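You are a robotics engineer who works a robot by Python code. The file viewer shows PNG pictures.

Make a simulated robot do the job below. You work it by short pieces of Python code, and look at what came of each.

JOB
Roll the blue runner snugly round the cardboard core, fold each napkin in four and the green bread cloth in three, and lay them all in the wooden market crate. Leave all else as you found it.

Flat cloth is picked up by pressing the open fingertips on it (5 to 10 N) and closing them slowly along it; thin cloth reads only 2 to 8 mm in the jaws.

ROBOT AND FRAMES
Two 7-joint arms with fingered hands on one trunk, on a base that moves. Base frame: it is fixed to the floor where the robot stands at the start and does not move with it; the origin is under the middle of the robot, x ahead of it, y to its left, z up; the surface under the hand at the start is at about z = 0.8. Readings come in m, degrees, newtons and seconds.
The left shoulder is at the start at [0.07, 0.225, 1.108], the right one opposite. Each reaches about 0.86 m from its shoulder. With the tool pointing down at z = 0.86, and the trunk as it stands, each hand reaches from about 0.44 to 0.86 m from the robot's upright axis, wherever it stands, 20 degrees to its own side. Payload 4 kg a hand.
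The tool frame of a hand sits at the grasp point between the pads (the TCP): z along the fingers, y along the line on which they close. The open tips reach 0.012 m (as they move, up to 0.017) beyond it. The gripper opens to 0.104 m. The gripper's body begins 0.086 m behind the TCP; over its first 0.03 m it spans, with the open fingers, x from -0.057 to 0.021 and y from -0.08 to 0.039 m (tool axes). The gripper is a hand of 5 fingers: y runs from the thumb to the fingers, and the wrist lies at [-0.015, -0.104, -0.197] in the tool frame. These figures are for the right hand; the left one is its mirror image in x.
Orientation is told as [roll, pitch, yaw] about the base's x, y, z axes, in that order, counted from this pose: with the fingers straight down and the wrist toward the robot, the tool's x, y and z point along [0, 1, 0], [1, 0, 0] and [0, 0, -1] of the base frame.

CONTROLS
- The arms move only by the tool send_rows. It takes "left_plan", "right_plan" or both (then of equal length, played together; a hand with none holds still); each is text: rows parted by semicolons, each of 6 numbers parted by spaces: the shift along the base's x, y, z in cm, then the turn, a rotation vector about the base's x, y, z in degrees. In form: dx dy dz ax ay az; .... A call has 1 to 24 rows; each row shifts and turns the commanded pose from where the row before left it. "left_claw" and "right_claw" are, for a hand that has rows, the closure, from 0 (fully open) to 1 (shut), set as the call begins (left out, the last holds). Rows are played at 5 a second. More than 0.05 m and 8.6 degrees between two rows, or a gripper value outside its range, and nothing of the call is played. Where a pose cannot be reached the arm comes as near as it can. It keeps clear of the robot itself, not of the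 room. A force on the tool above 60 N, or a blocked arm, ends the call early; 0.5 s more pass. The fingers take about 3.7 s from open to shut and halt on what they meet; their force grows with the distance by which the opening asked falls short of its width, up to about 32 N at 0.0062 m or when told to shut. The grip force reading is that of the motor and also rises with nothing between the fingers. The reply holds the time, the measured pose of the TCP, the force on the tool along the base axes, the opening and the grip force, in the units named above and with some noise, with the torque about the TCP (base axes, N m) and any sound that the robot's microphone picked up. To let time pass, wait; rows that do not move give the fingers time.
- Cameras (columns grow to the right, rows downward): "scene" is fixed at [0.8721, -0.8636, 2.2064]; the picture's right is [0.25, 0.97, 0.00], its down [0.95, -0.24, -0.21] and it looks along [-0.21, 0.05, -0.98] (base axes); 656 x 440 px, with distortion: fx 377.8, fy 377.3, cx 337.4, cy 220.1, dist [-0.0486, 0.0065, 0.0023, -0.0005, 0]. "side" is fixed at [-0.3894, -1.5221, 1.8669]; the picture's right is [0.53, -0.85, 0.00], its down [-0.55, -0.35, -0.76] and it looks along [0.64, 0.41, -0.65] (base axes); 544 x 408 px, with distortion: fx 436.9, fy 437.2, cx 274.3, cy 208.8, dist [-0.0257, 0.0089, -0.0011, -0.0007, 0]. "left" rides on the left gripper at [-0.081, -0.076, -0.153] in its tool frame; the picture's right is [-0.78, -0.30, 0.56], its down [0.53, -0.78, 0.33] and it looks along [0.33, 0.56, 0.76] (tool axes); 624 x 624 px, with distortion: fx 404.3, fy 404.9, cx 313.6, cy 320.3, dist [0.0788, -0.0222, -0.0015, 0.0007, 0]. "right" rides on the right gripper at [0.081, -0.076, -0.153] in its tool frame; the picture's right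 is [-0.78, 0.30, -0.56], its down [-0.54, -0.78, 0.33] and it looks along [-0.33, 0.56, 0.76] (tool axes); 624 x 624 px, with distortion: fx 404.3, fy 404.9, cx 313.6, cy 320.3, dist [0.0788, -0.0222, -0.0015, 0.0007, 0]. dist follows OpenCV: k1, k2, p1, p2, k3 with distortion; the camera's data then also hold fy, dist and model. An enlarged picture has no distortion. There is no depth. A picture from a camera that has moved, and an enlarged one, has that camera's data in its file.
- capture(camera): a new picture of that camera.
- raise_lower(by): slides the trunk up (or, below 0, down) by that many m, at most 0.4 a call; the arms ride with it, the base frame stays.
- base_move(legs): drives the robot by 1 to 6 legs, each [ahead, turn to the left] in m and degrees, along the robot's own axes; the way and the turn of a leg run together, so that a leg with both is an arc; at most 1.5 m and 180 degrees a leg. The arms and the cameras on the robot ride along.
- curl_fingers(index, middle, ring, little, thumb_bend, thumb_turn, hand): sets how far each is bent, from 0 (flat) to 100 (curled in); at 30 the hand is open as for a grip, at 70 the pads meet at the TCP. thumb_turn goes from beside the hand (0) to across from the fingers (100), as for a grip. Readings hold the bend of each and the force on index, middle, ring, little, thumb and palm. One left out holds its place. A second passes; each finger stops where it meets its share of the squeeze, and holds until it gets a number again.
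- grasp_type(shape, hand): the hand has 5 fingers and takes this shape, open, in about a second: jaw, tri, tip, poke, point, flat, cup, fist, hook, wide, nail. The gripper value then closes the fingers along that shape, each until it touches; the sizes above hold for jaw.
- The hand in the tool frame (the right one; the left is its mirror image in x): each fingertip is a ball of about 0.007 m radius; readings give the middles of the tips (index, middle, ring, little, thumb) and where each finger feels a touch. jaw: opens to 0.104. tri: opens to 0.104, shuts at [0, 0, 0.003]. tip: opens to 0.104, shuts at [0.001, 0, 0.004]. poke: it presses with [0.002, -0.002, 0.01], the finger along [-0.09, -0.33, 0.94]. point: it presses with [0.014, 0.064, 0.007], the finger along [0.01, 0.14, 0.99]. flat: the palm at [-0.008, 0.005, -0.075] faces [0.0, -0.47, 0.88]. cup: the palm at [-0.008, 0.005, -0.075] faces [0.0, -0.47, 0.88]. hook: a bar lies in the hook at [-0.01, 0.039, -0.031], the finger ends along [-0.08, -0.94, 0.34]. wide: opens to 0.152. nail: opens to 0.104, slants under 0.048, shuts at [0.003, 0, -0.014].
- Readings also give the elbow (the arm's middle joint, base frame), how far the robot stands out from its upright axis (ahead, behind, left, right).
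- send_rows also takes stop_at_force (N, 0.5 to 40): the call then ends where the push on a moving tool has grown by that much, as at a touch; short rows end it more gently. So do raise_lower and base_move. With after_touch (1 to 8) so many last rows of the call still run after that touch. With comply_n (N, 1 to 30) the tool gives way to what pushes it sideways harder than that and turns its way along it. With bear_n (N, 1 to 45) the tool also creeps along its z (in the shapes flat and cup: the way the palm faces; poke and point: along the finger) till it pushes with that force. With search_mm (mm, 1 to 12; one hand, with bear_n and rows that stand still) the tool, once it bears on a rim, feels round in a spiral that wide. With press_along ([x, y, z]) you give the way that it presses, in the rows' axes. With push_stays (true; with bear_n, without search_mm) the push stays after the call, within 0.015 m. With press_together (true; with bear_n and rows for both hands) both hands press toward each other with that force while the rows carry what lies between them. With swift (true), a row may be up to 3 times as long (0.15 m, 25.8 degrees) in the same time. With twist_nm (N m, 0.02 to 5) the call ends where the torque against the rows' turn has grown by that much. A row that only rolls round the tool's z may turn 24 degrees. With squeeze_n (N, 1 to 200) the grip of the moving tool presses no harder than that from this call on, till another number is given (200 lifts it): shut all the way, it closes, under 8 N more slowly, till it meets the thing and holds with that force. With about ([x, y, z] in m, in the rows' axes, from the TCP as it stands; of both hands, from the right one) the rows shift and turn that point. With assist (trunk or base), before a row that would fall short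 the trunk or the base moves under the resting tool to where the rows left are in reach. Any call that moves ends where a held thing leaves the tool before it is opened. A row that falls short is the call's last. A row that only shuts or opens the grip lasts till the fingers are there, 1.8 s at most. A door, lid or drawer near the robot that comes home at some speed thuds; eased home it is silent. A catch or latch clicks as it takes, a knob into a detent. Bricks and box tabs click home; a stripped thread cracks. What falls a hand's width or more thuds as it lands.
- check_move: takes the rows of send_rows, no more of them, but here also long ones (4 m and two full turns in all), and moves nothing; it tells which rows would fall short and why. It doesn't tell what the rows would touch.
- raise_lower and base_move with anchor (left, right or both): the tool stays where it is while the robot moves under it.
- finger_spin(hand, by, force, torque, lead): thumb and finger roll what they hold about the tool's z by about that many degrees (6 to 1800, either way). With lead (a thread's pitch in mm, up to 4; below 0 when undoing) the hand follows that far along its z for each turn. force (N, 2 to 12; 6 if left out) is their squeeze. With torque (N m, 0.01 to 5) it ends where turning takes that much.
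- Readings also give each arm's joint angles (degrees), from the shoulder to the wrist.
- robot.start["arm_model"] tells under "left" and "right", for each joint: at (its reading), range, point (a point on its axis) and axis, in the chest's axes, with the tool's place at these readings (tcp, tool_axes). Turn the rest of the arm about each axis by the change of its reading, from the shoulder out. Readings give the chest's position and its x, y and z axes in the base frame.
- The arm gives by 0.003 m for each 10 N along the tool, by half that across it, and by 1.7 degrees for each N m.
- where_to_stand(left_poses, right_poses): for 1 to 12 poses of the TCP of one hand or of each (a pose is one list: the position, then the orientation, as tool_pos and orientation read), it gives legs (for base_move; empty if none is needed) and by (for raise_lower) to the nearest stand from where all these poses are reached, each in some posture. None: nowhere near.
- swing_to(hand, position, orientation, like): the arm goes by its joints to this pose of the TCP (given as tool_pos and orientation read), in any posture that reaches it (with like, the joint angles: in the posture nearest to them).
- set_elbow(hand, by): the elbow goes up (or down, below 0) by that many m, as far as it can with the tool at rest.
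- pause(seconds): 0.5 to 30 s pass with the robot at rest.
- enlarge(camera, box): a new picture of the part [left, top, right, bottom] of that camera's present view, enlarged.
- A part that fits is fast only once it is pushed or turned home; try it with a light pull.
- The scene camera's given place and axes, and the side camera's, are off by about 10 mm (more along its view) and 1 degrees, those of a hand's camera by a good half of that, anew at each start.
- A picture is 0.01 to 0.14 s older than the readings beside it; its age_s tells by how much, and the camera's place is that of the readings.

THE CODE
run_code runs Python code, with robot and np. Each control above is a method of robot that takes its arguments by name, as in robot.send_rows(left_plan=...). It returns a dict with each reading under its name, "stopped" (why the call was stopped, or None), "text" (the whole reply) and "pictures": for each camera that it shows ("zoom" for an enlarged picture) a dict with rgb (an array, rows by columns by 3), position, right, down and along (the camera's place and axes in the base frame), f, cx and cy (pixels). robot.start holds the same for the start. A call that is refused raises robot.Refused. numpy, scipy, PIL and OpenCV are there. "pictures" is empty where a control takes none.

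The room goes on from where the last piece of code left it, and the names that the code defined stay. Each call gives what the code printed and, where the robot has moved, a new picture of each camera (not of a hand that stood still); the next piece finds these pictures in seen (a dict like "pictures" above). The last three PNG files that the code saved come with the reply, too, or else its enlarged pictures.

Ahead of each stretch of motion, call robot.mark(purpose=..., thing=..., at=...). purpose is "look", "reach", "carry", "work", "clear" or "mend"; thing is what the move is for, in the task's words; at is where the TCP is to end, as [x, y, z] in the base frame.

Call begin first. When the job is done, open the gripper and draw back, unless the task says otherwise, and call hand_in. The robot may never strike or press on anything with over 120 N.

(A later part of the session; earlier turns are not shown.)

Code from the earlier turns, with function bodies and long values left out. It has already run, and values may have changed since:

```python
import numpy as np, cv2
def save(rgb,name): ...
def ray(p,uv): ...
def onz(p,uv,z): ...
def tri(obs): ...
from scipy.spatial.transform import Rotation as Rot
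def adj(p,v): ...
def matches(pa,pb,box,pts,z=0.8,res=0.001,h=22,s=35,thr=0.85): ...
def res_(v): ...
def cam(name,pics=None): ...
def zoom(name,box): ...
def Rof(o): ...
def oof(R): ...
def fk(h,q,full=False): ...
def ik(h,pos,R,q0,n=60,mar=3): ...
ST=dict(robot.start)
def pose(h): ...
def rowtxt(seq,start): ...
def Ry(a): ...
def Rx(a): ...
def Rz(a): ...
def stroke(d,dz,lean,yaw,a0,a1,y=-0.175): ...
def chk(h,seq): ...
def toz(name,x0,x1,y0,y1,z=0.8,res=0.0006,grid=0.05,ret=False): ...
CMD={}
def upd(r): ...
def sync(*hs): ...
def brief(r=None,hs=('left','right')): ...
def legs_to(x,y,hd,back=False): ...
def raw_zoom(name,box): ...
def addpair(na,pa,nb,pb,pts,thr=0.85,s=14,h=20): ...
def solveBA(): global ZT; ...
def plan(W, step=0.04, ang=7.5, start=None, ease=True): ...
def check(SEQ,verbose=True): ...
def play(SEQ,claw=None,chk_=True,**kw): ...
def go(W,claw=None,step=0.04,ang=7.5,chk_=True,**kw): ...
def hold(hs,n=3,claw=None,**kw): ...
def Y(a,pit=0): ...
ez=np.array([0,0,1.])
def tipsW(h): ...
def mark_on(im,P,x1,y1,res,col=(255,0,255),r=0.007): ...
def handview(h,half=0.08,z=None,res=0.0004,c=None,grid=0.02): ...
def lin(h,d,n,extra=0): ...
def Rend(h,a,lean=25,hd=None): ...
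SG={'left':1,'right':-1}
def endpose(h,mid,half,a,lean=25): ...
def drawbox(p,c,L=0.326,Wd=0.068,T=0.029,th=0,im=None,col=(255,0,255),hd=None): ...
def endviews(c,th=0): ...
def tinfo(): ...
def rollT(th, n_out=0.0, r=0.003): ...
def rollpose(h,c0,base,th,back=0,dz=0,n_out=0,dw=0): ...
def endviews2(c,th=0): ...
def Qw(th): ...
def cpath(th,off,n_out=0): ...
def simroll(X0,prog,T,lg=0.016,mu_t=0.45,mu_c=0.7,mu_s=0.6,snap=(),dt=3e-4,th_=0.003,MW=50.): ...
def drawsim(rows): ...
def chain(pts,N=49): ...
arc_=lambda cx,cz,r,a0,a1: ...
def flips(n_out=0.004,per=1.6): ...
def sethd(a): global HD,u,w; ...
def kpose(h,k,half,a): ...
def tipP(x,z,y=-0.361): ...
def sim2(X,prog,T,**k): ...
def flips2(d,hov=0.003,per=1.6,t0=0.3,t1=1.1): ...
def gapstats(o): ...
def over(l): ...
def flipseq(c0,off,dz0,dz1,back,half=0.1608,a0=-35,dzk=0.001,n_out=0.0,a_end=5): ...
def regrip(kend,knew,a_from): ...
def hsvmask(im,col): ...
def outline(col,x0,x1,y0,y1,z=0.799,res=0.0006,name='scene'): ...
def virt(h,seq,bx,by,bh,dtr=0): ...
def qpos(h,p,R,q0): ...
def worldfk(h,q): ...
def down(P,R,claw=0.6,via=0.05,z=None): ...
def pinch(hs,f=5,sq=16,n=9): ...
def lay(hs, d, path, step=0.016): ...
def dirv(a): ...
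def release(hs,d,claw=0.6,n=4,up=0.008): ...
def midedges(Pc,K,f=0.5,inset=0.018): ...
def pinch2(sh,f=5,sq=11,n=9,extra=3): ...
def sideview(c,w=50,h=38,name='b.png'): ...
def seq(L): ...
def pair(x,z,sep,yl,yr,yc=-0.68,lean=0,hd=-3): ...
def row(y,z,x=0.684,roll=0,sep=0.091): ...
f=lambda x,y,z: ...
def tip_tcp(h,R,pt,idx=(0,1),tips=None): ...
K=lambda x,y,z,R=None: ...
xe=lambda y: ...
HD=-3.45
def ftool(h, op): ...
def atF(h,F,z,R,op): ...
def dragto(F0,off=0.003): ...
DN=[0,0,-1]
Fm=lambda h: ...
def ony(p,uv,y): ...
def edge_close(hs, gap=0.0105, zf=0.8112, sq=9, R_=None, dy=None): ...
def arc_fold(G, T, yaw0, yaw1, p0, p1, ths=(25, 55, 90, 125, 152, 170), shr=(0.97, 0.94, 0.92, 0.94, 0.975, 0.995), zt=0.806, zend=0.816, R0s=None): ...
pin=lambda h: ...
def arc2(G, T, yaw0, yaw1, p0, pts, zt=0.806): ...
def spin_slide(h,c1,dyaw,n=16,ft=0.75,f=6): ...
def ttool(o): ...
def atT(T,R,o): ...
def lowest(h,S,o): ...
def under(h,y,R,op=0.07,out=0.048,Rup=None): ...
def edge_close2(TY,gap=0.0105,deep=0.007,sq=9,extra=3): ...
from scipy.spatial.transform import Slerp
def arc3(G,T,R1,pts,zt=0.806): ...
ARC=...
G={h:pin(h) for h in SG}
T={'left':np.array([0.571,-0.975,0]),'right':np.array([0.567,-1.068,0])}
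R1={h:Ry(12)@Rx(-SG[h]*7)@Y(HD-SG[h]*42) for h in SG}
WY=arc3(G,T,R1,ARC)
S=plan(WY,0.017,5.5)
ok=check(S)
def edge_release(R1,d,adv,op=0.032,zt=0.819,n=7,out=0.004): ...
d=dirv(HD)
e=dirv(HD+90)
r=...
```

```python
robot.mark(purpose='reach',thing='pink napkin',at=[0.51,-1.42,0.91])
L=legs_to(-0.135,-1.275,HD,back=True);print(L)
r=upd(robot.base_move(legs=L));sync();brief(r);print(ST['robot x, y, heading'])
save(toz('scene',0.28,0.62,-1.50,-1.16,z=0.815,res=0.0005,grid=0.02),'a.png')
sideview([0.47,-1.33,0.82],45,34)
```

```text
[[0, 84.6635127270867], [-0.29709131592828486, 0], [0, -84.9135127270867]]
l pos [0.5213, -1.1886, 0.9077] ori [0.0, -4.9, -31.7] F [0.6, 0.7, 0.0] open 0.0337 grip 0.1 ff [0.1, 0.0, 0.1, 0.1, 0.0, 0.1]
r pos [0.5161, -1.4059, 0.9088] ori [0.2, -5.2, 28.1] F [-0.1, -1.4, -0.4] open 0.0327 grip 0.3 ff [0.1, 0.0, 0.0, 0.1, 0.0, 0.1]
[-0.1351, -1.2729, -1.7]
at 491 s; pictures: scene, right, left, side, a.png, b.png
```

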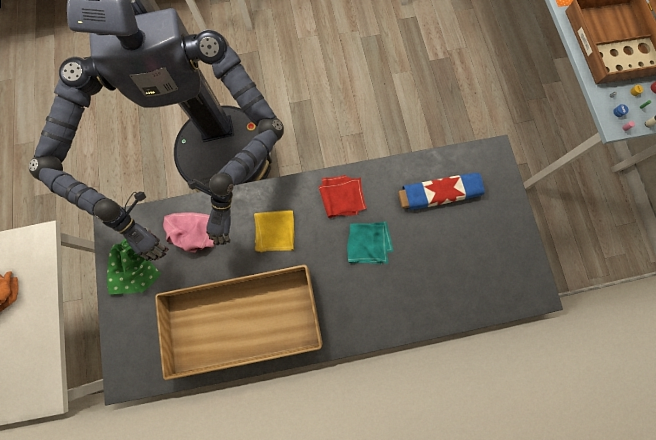

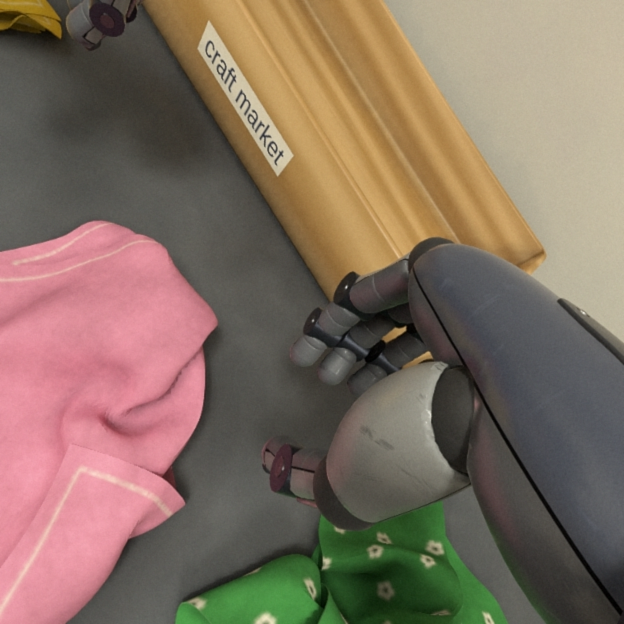

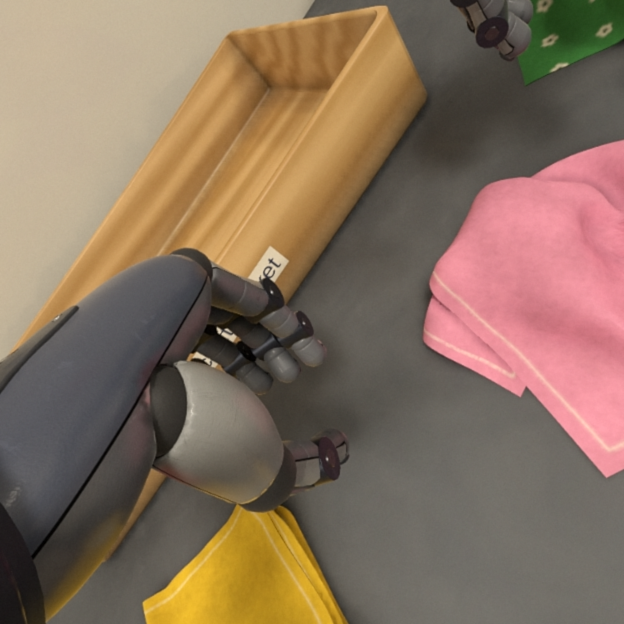

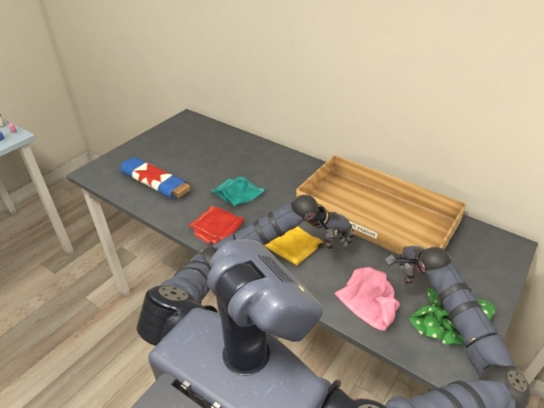

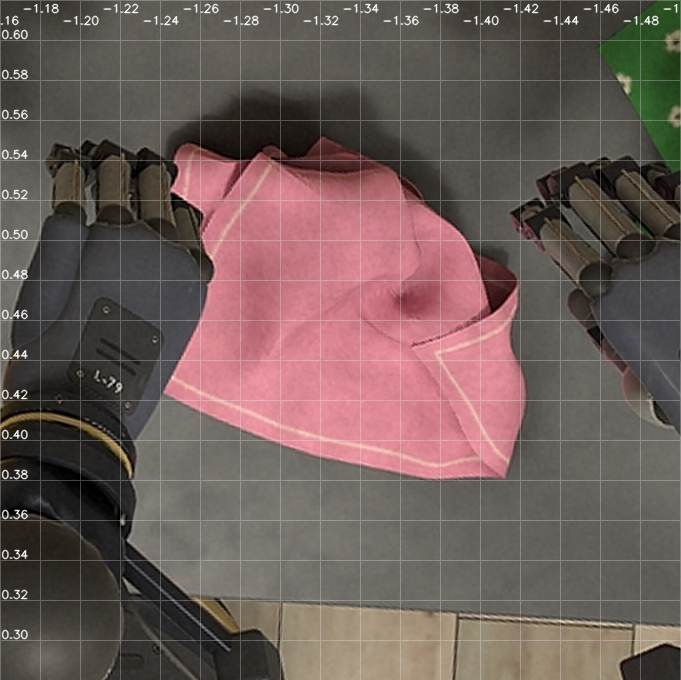

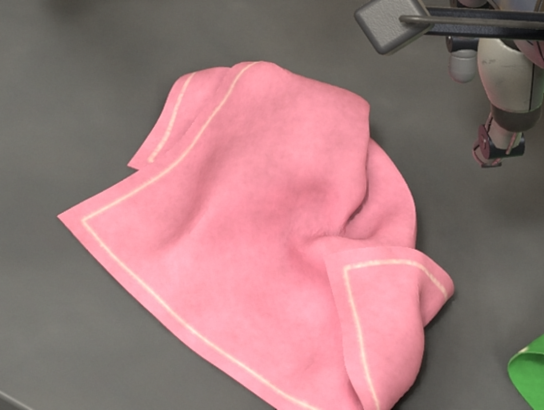

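```python
A=onz(cam('left'),[606,477],0.8005)[0];print(A)
op=0.066
F0=np.array([A[0]+0.012,A[1]-0.034,0]);R=Y(-42,7)
robot.mark(purpose='reach',thing='pink napkin',at=atF('left',F0,0.808,R,op)[0].tolist())
W={'left':[atF('left',F0+[0.015,0.01,0],0.87,Y(-40,4),op),atF('left',F0,0.835,R,op),atF('left',F0,0.812,R,op)],
   'right':[((0.50,-1.44,0.92),Y(30,-8)),((0.48,-1.47,0.93),Y(32,-12)),((0.47,-1.48,0.935),Y(32,-14))]}
go(W,claw={'left':0.36},step=0.022,ang=5)
hold(['left'],4,bear_n=5,press_along=DN);sync('left');brief(hs=['left']);Fs=Fm('left');print(Fs)
F1=np.array([xe(-1.205)+0.006,-1.205,0]);S=[]
for t in np.linspace(0,1,13)[1:]:
    u=t*t*(3-2*t)*0.5+t*0.5
    S.append(atF('left',Fs+(F1-Fs)*u,Fs[2],Y(-42+22*u,7),ST['left_opening']))
dz=CMD['left'][0]-atF('left',Fs,Fs[2],R,ST['left_opening'])[0];S=[(p+dz,R_) for p,R_ in S]
robot.mark(purpose='work',thing='pink napkin',at=S[-1][0].tolist())
r=play({'left':S},bear_n=5,press_along=DN);sync('left');brief(r,['left'])
save(toz('scene',0.24,0.58,-1.46,-1.12,z=0.803,res=0.0005,grid=0.02),'a.png')
save(handview('left',0.07,z=0.8005,c=Fm('left')),'b.png')
```

```text
[ 0.42689125 -1.23262637  0.8005    ]
l pos [0.4086, -1.2426, 0.8173] ori [0.1, 6.7, -42.1] F [1.0, 0.5, 4.3] open 0.0644 grip 0.0 ff [0.1, 0.0, 0.0, 0.0, 0.0, 0.1]
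[ 0.43961033 -1.26656662  0.80838524]
l pos [0.2874, -1.1942, 0.8173] ori [-0.2, 6.9, -19.9] F [0.5, 0.3, 5.1] open 0.065 grip 0.1 ff [0.0, 0.1, 0.1, 0.0, 0.0, 0.0]
   left joints allow a turn about the tool's z of : [230.0, -30.0]
at 498 s; pictures: scene, right, left, side, a.png, b.png
```

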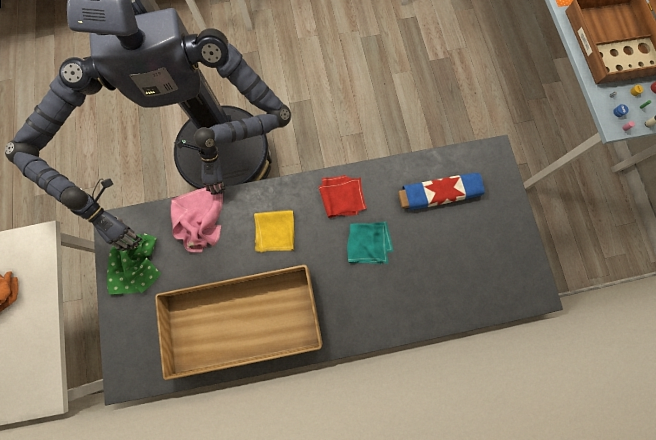

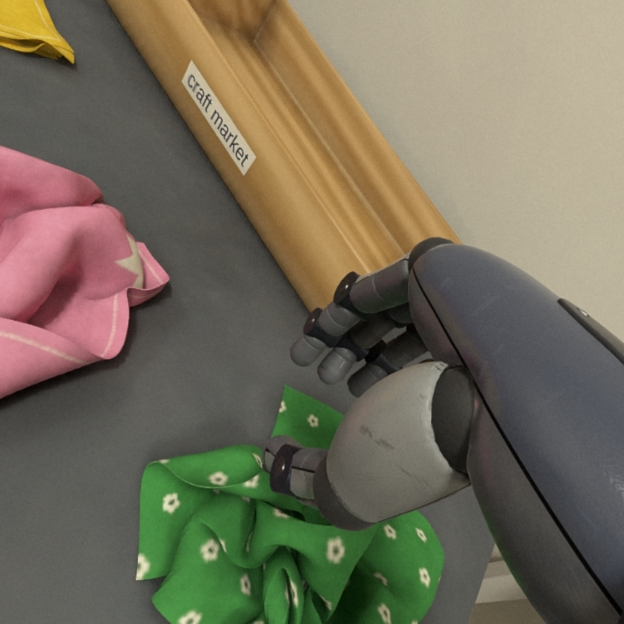

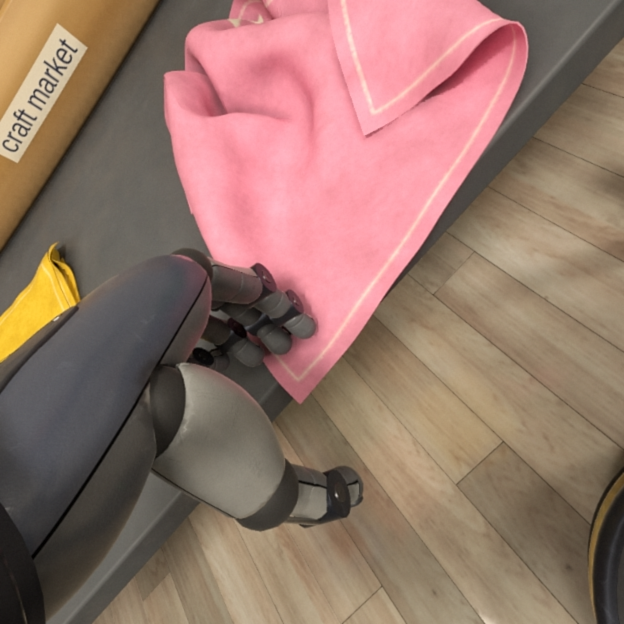

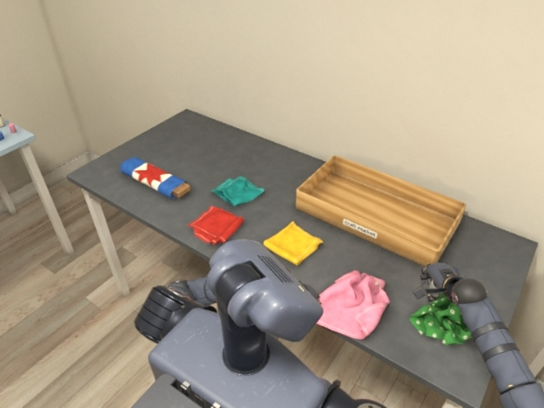

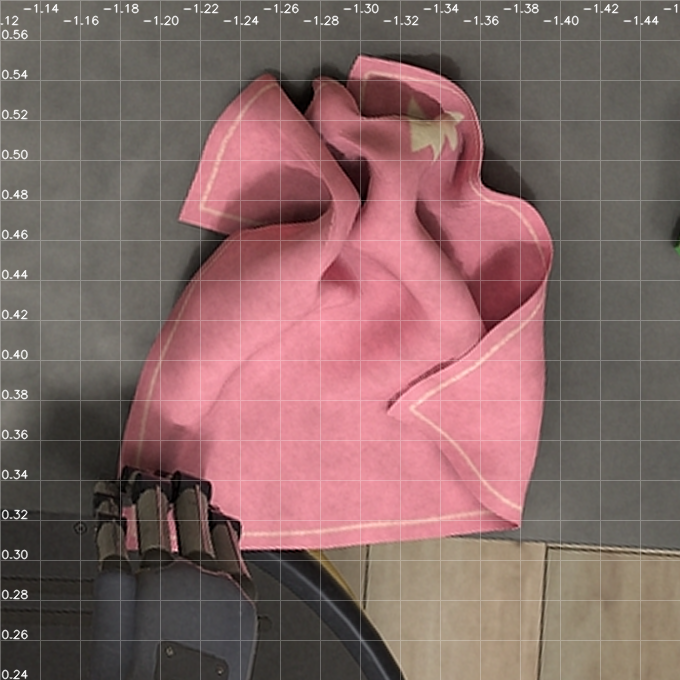

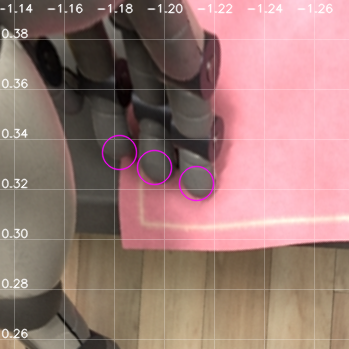

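```python
op=0.06;Rs=Y(8,-56)
W={'right':[((0.41,-1.44,0.90),Y(22,-28)),atT((0.305,-1.365,0.828),Y(10,-50),op),atT((0.305,-1.353,0.8135),Rs,op),atT((0.345,-1.352,0.8115),Rs,op)]}
S=plan(W,0.022,6);ok=check(S);print(ok)
if ok:
    robot.mark(purpose='work',thing='pink napkin',at=atT((0.34,-1.49,0.82),Rs,op)[0].tolist())
    r=play(S,claw=0.42);brief(r,['right']);print(tipsW('right')[4])
    save(np.hstack([zoom('left',[340,0,600,200])['rgb'],cam('right')['rgb']]),'a.png')
```

```text
True
r pos [0.3634, -1.3492, 0.8456] ori [0.3, -55.8, 8.0] F [-0.6, -1.9, 2.8] open 0.0601 grip 0.0 ff [0.1, 0.1, 0.0, 0.1, 0.1, 0.0]
   right joints allow a turn about the tool's z of : [90.0, -220.0]
[ 0.34403884 -1.35109943  0.81238106]
at 501 s; pictures: scene, right, side, a.png
```

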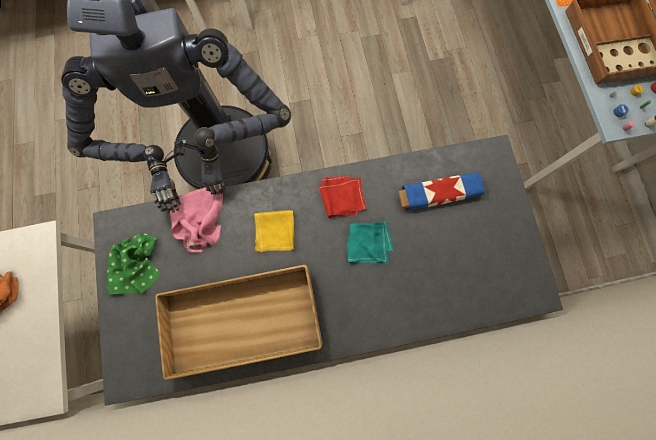

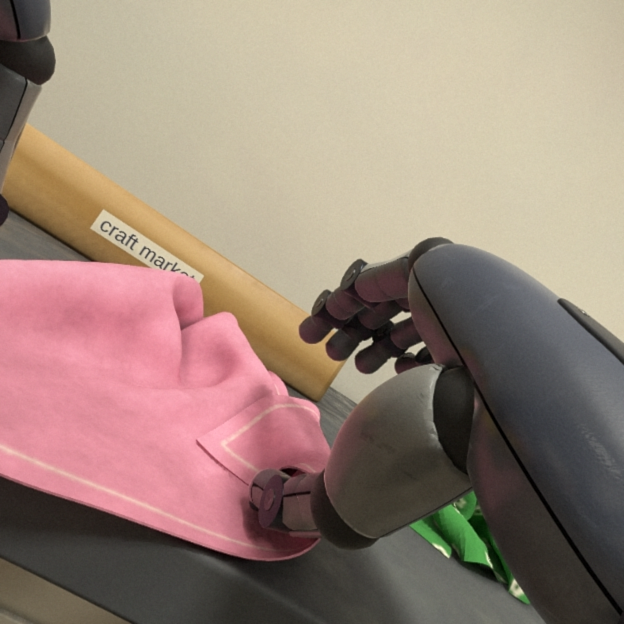

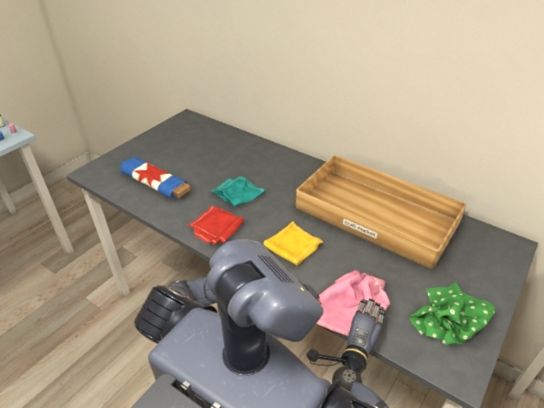

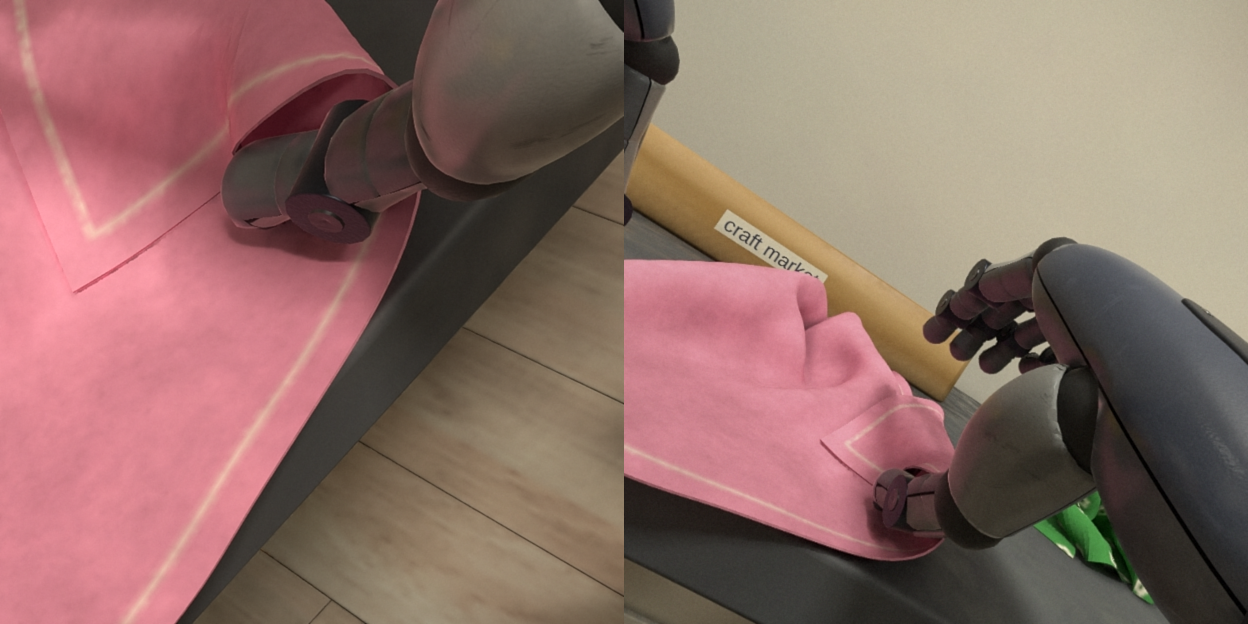

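```python
W={'right':[atT((0.339,-1.365,0.8105),Rs,op),atT((0.352,-1.374,0.811),Rs,op),atT((0.36,-1.385,0.814),Rs,op)]}
r=go(W,step=0.008);a=zoom('left',[340,0,600,200])['rgb']
W={'right':[atT((0.362,-1.42,0.818),Rs,op),atT((0.355,-1.46,0.818),Rs,op),atT((0.345,-1.495,0.816),Rs,op)]}
r=go(W,step=0.014);brief(r)
save(np.hstack([a,cam('right')['rgb']]),'b.png')
save(toz('scene',0.24,0.58,-1.54,-1.14,z=0.803,res=0.0005,grid=0.02),'a.png')
```

```text
l pos [0.2872, -1.1939, 0.8175] ori [-0.2, 6.8, -19.9] F [-0.2, -0.7, 5.9] open 0.065 grip 0.0 ff [0.1, 0.0, 0.0, 0.0, 0.0, 0.0]
r pos [0.3625, -1.4916, 0.8502] ori [0.3, -55.8, 8.0] F [-2.3, -0.3, 2.5] open 0.0601 grip 0.1 ff [0.0, 0.0, 0.1, 0.0, 0.1, 0.0]
   right joints allow a turn about the tool's z of : [150.0, -290.0]
at 505 s; pictures: scene, right, side, b.png, a.png
```

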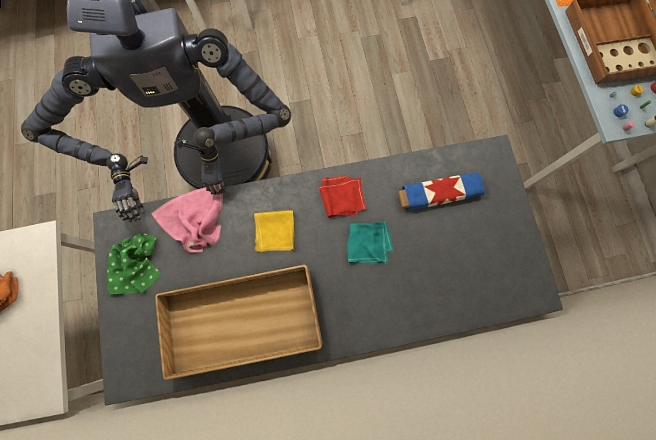

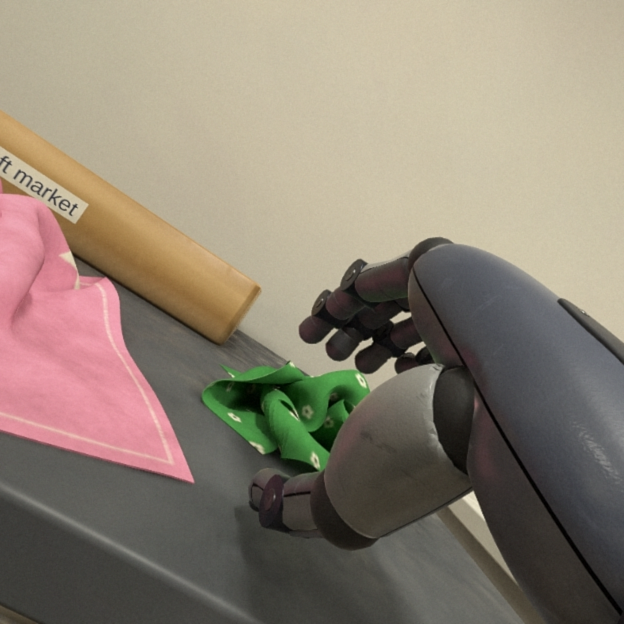

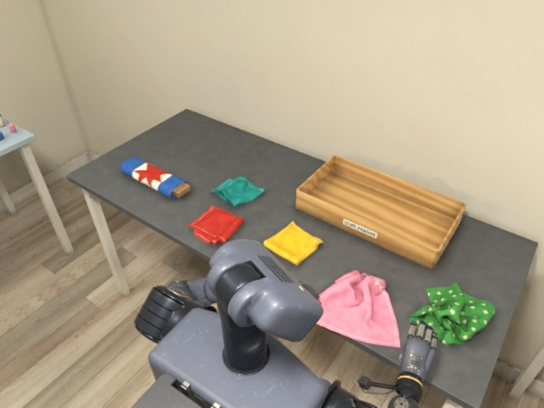

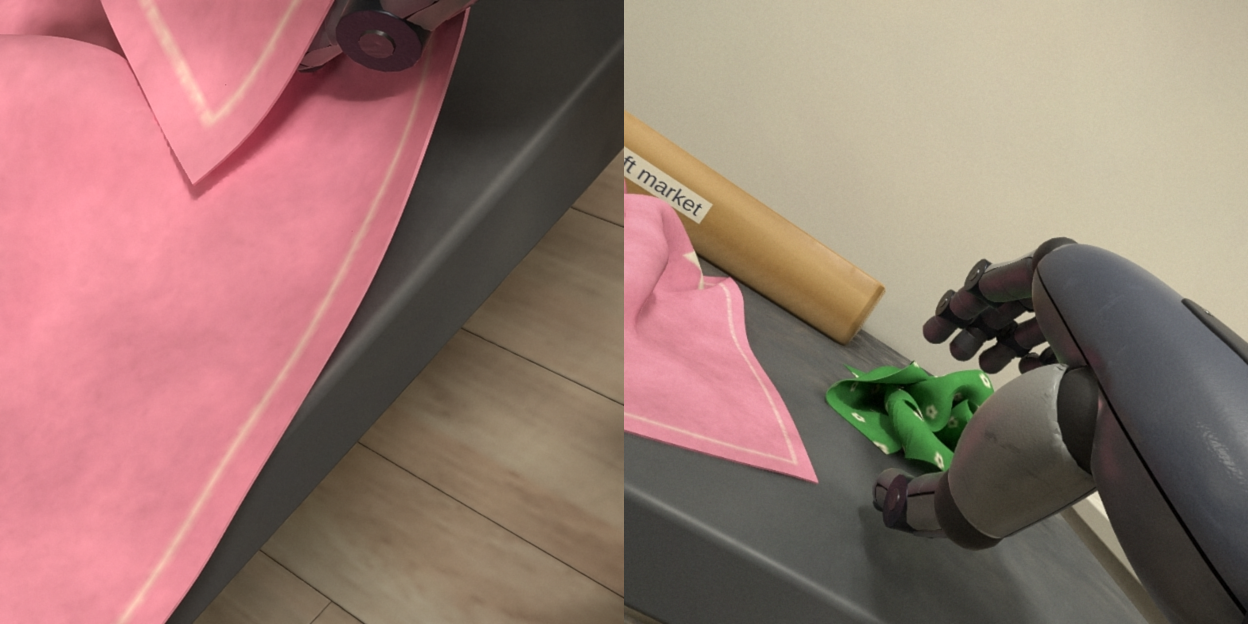

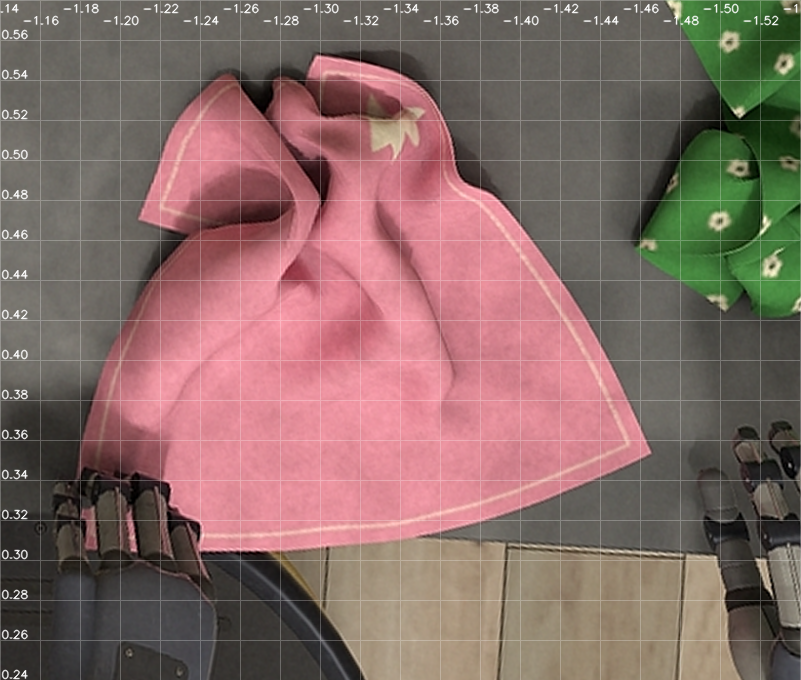

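```python
import inspect
names=[n for n,v in globals().items() if inspect.isfunction(v)]
a=toz('scene',0.2,1.05,-1.78,-0.1,z=0.8,res=0.0014,grid=0.1,ret=True)
print(type(a))
```

```text
<class 'tuple'>
at 505 s; pictures: 1214_zoom.png
```

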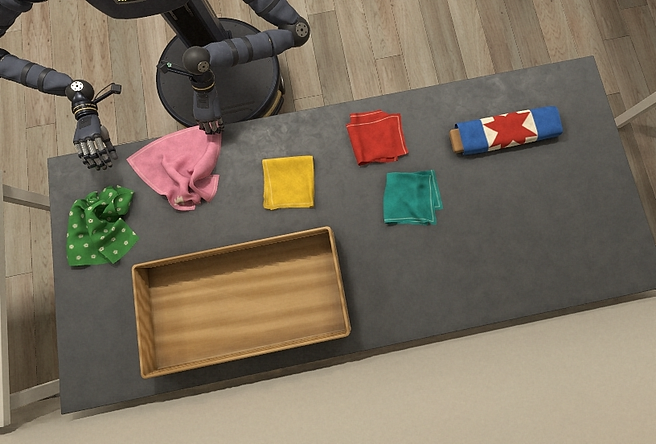

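```python
im=toz('scene',0.22,0.70,-1.72,-1.08,z=0.8,res=0.0007,grid=0.05); save(im,'a.png')
sideview([0.42,-1.36,0.8],w=90,h=68)
save(cam('right')['rgb'],'c.png')
brief()
print(tipsW('left'),tipsW('right'))
```

```text
l pos [0.2872, -1.1939, 0.8175] ori [-0.2, 6.8, -19.9] F [-0.2, -0.7, 5.9] open 0.065 grip 0.0 ff [0.1, 0.0, 0.0, 0.0, 0.0, 0.0]
r pos [0.3625, -1.4916, 0.8502] ori [0.3, -55.8, 8.0] F [-2.3, -0.3, 2.5] open 0.0601 grip 0.1 ff [0.0, 0.0, 0.1, 0.0, 0.1, 0.0]
[[ 0.32243951 -1.21252284  0.80817977]
 [ 0.32849946 -1.19567768  0.80872534]
 [ 0.3348193  -1.18178691  0.81215259]
 [ 0.34198209 -1.16859438  0.82421997]
 [ 0.24811784 -1.17997704  0.81922515]] [[ 0.38550377 -1.48228594  0.8782108 ]
 [ 0.38762284 -1.49844915  0.87819253]
 [ 0.38618115 -1.51543794  0.88028598]
 [ 0.38132049 -1.53274228  0.88978828]
 [ 0.34313884 -1.49349943  0.81698106]]
at 505 s; pictures: a.png, b.png, c.png
```

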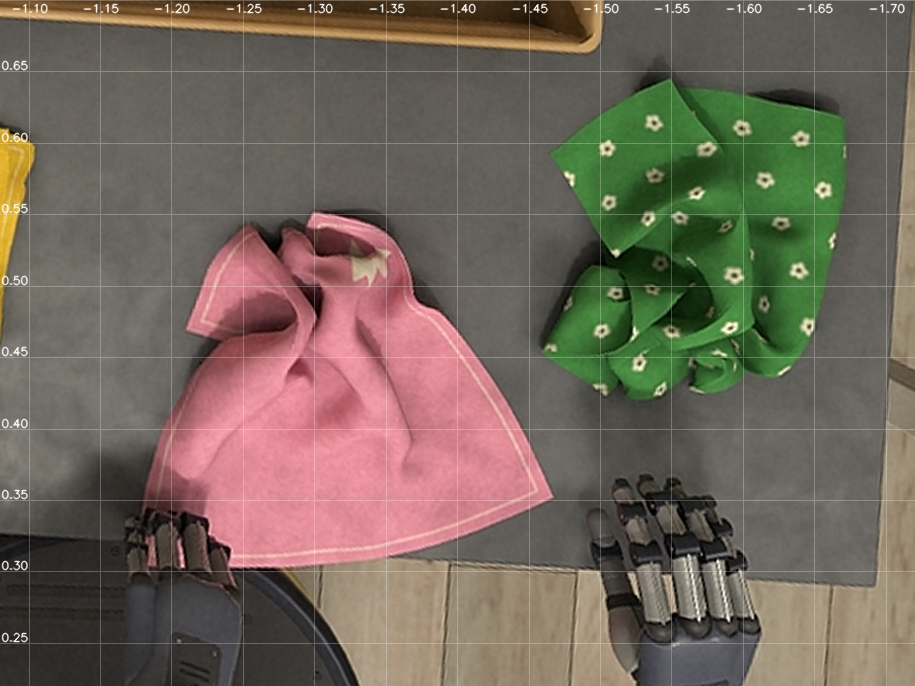

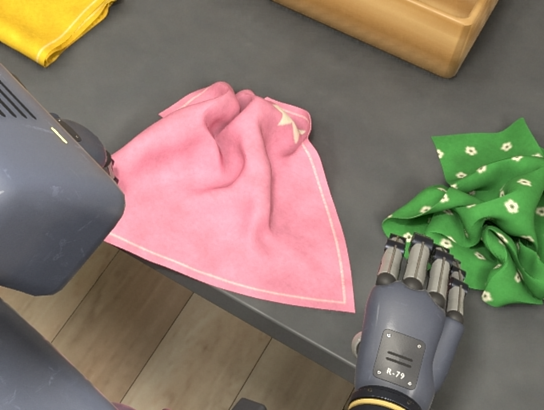

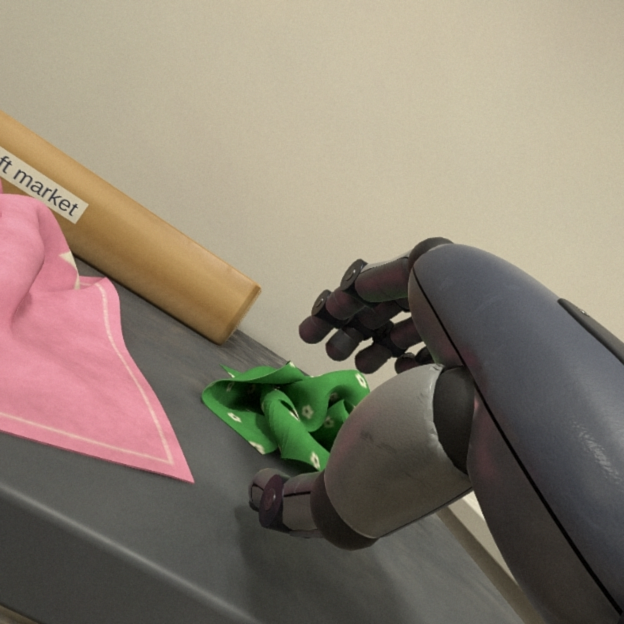

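```python
sync('right')
op=0.06
F0=np.array([0.381,-1.427]);F1=np.array([0.3165,-1.461])
Ra=Y(34,7);Rb=Y(12,7)
p_end=atF('right',F0,0.811,Ra,op)
robot.mark(purpose='reach',thing='pink napkin',at=p_end[0].tolist())
r=go({'right':[(np.array([0.358,-1.472,0.858]),Y(20,-26)),atF('right',F0,0.828,Ra,op),p_end]})
brief(r,['right'])
r=hold(['right'],3,bear_n=4,press_along=DN);brief(r,['right']);sync('right')
z=CMD['right'][0][2]
S=[]
for t in np.linspace(0,1,9)[1:]:
    R=Y(34-22*t,7);F=F0+(F1-F0)*t+np.array([0.004,-0.006])*np.sin(np.pi*t)*0.5
    p,_=atF('right',F,0.81,R,op);p[2]=z;S.append((p,R))
robot.mark(purpose='work',thing='pink napkin',at=S[-1][0].tolist())
r=play({'right':S},bear_n=4,press_along=DN);brief(r);sync('right')
im=toz('scene',0.22,0.70,-1.72,-1.08,z=0.8,res=0.0007,grid=0.05); save(im,'a.png')
save(handview('right',0.09),'b.png')
save(handview('left',0.09),'c.png')
```

```text
r pos [0.3505, -1.4453, 0.8184] ori [0.0, 6.7, 34.0] F [0.3, -1.1, 0.1] open 0.0601 grip 0.0 ff [0.0, 0.0, 0.1, 0.1, 0.0, 0.0]
   right joints allow a turn about the tool's z of : [140.0, -190.0]
r pos [0.3502, -1.4453, 0.8163] ori [-0.4, 6.7, 34.0] F [0.3, -1.1, 5.5] open 0.0597 grip 0.0 ff [0.6, 0.0, 0.0, 0.1, 0.0, 0.1]
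   left_mean force : [0.26, -0.55, 6.12]
   right_mean force : [0.26, -0.81, 1.35]
   right_touch : [[0.0095, 0.0385, 0.0117], None, None, None, None]
   right joints allow a turn about the tool's z of : [140.0, -190.0]
l pos [0.2869, -1.1937, 0.8175] ori [-0.2, 6.8, -20.0] F [0.4, -0.9, 6.7] open 0.0653 grip 0.0 ff [0.0, 0.0, 0.0, 0.0, 0.1, 0.1]
r pos [0.2825, -1.4646, 0.8166] ori [0.0, 6.3, 12.2] F [1.8, 1.6, 3.9] open 0.0604 grip 0.0 ff [0.0, 0.0, 0.0, 0.0, 0.0, 0.1]
   right joints allow a turn about the tool's z of : [100.0, -230.0]
at 511 s; pictures: scene, right, side, a.png, b.png, c.png
```

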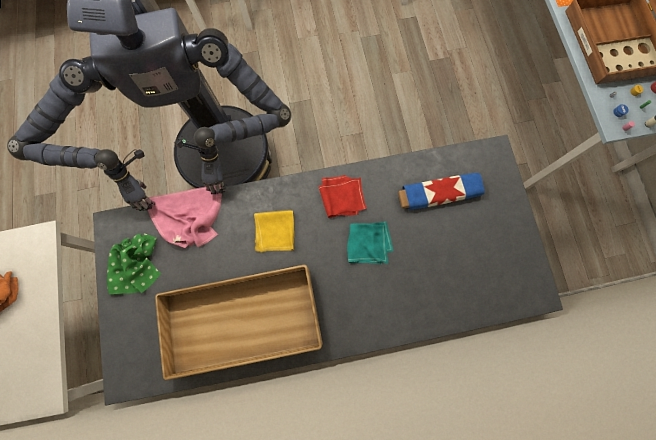

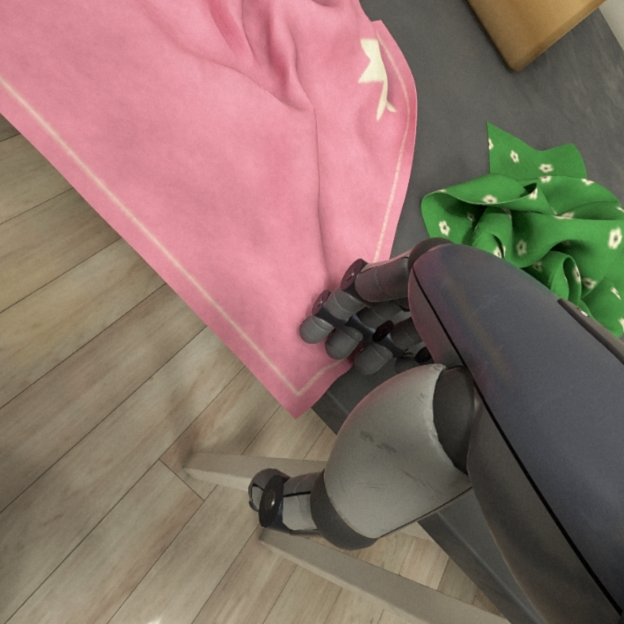

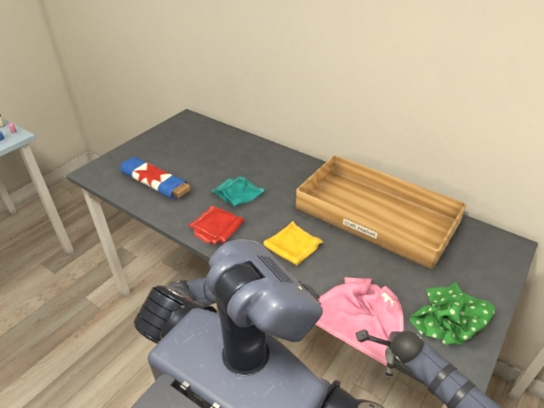

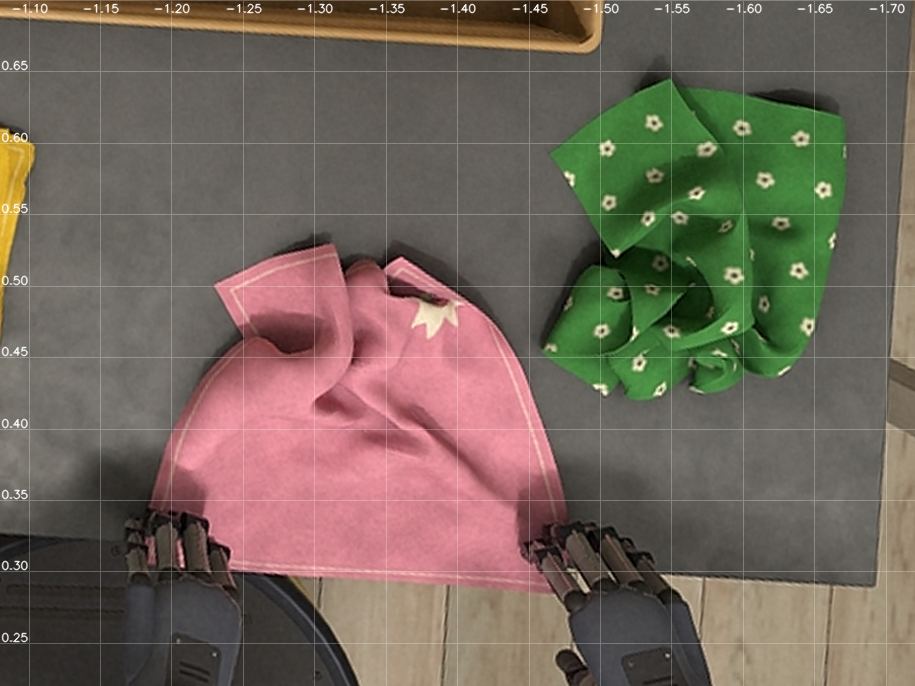

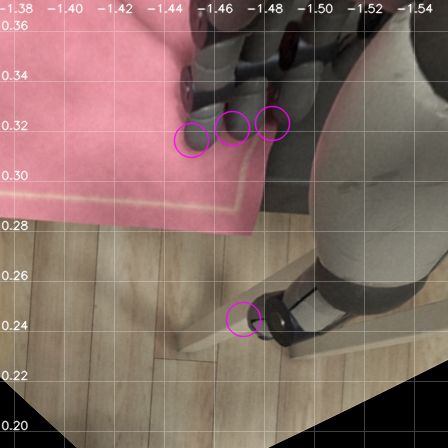

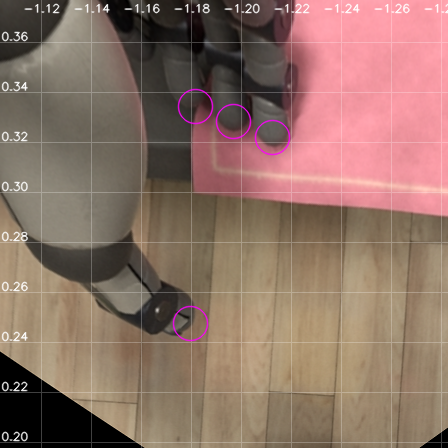

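```python
sync()
TY={'left':-1.198,'right':-1.460}
W={}
for h in TY:
    s=SG[h];R=Y(HD-s*14,-43);y=TY[h];x=xe(y)
    U=under(h,y,R)
    p,Rc=CMD[h]
    W[h]=[atT((x-0.068,y+s*0.016,0.815),Y(HD-s*15,-10),0.066),atT((x-0.052,y+s*0.012,0.787),Y(HD-s*14,-36),0.07),U[2],U[3]]
S=plan(W,step=0.03,ang=7.5)
for h in S: print(h,[np.round([(p+R@ttool(0.07))[0]-xe(TY[h]),(p+R@ttool(0.07))[2],(p+R@ftool(h,0.07))[2]],3).tolist() for p,R in S[h]])
robot.mark(purpose='reach',thing='pink napkin',at=W['right'][-1][0].tolist())
r=play(S,claw=0.32);brief(r)
save(handview('right',0.09),'b.png')
save(handview('left',0.09),'c.png')
```

```text
left [[-0.073, 0.819, 0.814], [-0.072, 0.818, 0.823], [-0.07, 0.815, 0.829], [-0.067, 0.809, 0.833], [-0.063, 0.802, 0.836], [-0.058, 0.795, 0.837], [-0.051, 0.785, 0.836], [-0.035, 0.766, 0.824], [-0.022, 0.765, 0.823]]
right [[-0.066, 0.818, 0.814], [-0.069, 0.818, 0.823], [-0.07, 0.815, 0.829], [-0.068, 0.809, 0.833], [-0.064, 0.802, 0.836], [-0.058, 0.795, 0.837], [-0.051, 0.785, 0.836], [-0.035, 0.766, 0.824], [-0.022, 0.765, 0.823]]
l pos [0.3248, -1.1997, 0.7944] ori [0.2, -42.4, -17.4] F [0.3, -2.1, 1.4] open 0.069 grip 0.0 ff [0.0, 0.0, 0.1, 0.0, 0.0, 0.1]
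r pos [0.3087, -1.4633, 0.7945] ori [0.5, -42.3, 10.1] F [-0.5, -0.3, 1.9] open 0.07 grip 0.0 ff [0.0, 0.0, 0.0, 0.1, 0.1, 0.1]
   left joints allow a turn about the tool's z of : [110.0, -90.0]
   right joints allow a turn about the tool's z of : [130.0, -90.0]
at 513 s; pictures: scene, right, left, side, b.png, c.png
```

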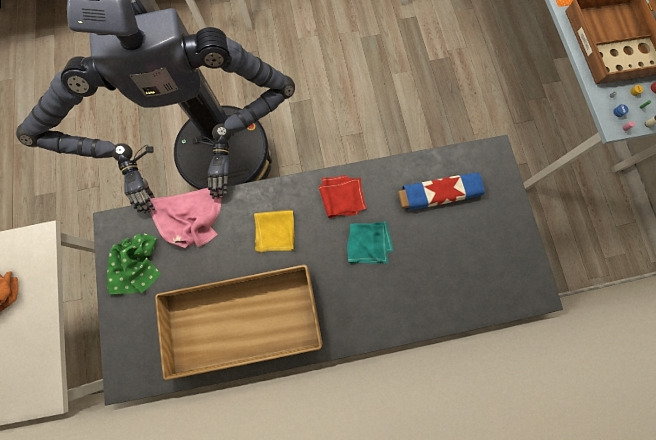

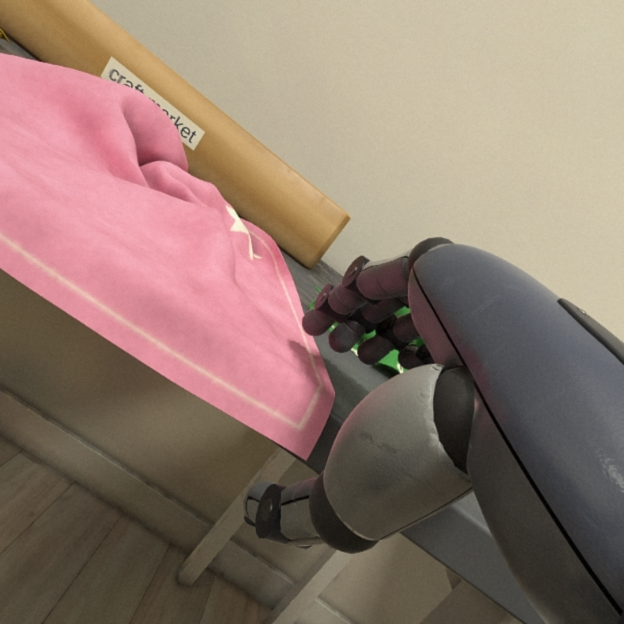

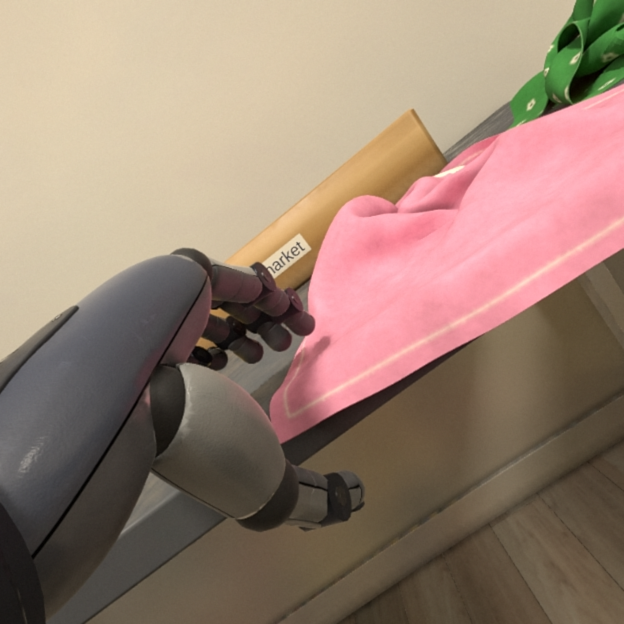

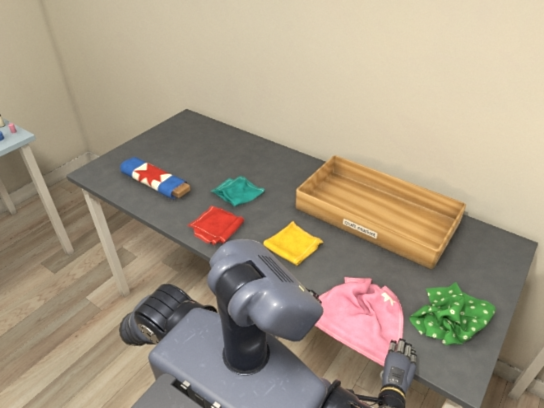

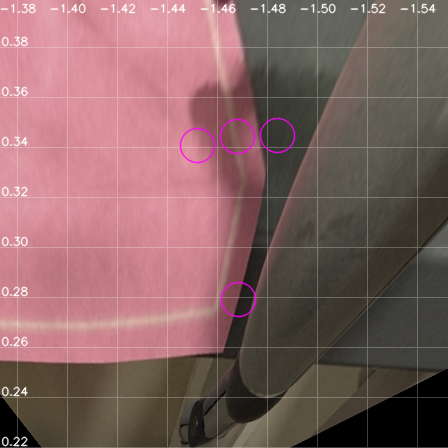

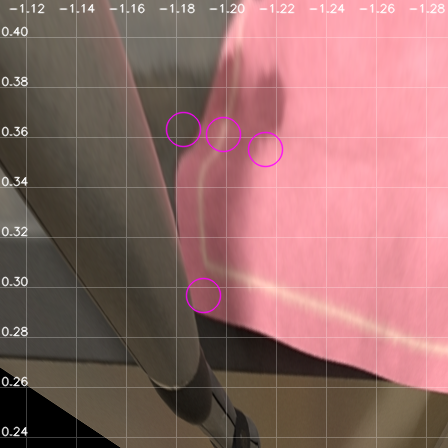

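```python
robot.mark(purpose='reach',thing='pink napkin',at=[xe(-1.46),-1.46,0.815])
r=edge_close2({'left':-1.198,'right':-1.459},deep=0.004);brief(r)
save(cam('right')['rgb'][170:520,150:500],'b.png')
save(cam('left')['rgb'][170:520,120:470],'c.png')
```

```text
left open 0.0 grip 9.0 F [1.3, -0.3, 2.5] tips [[-0.0061, 0.0019, 0.004], [0.0105, 0.0015, 0.0046], [-0.0001, -0.0116, 0.0032]] [0.0, 0.0, 0.0, 0.0, 0.0, 0.0]
right open 0.0 grip 9.6 F [-0.2, 0.1, 0.8] tips [[0.0075, 0.0037, 0.0039], [-0.0116, -0.0002, 0.0042], [0.0002, -0.0075, 0.0023]] [0.0, 0.0, 0.1, 0.0, 0.1, 0.1]
l pos [0.3162, -1.199, 0.8141] ori [0.2, -42.4, -17.5] F [1.3, -0.3, 2.5] open 0.0 grip 9.0 ff [0.0, 0.0, 0.0, 0.0, 0.0, 0.0]
r pos [0.2992, -1.4606, 0.8148] ori [0.5, -42.2, 10.0] F [-0.2, 0.1, 0.8] open 0.0 grip 9.6 ff [0.0, 0.0, 0.1, 0.0, 0.1, 0.1]
   left_mean force : [1.17, -0.46, 1.78]
   right_mean force : [-0.27, 0.05, 0.65]
   left joints allow a turn about the tool's z of : [120.0, -90.0]
   right joints allow a turn about the tool's z of : [120.0, -90.0]
at 517 s; pictures: scene, right, left, side, b.png, c.png
```

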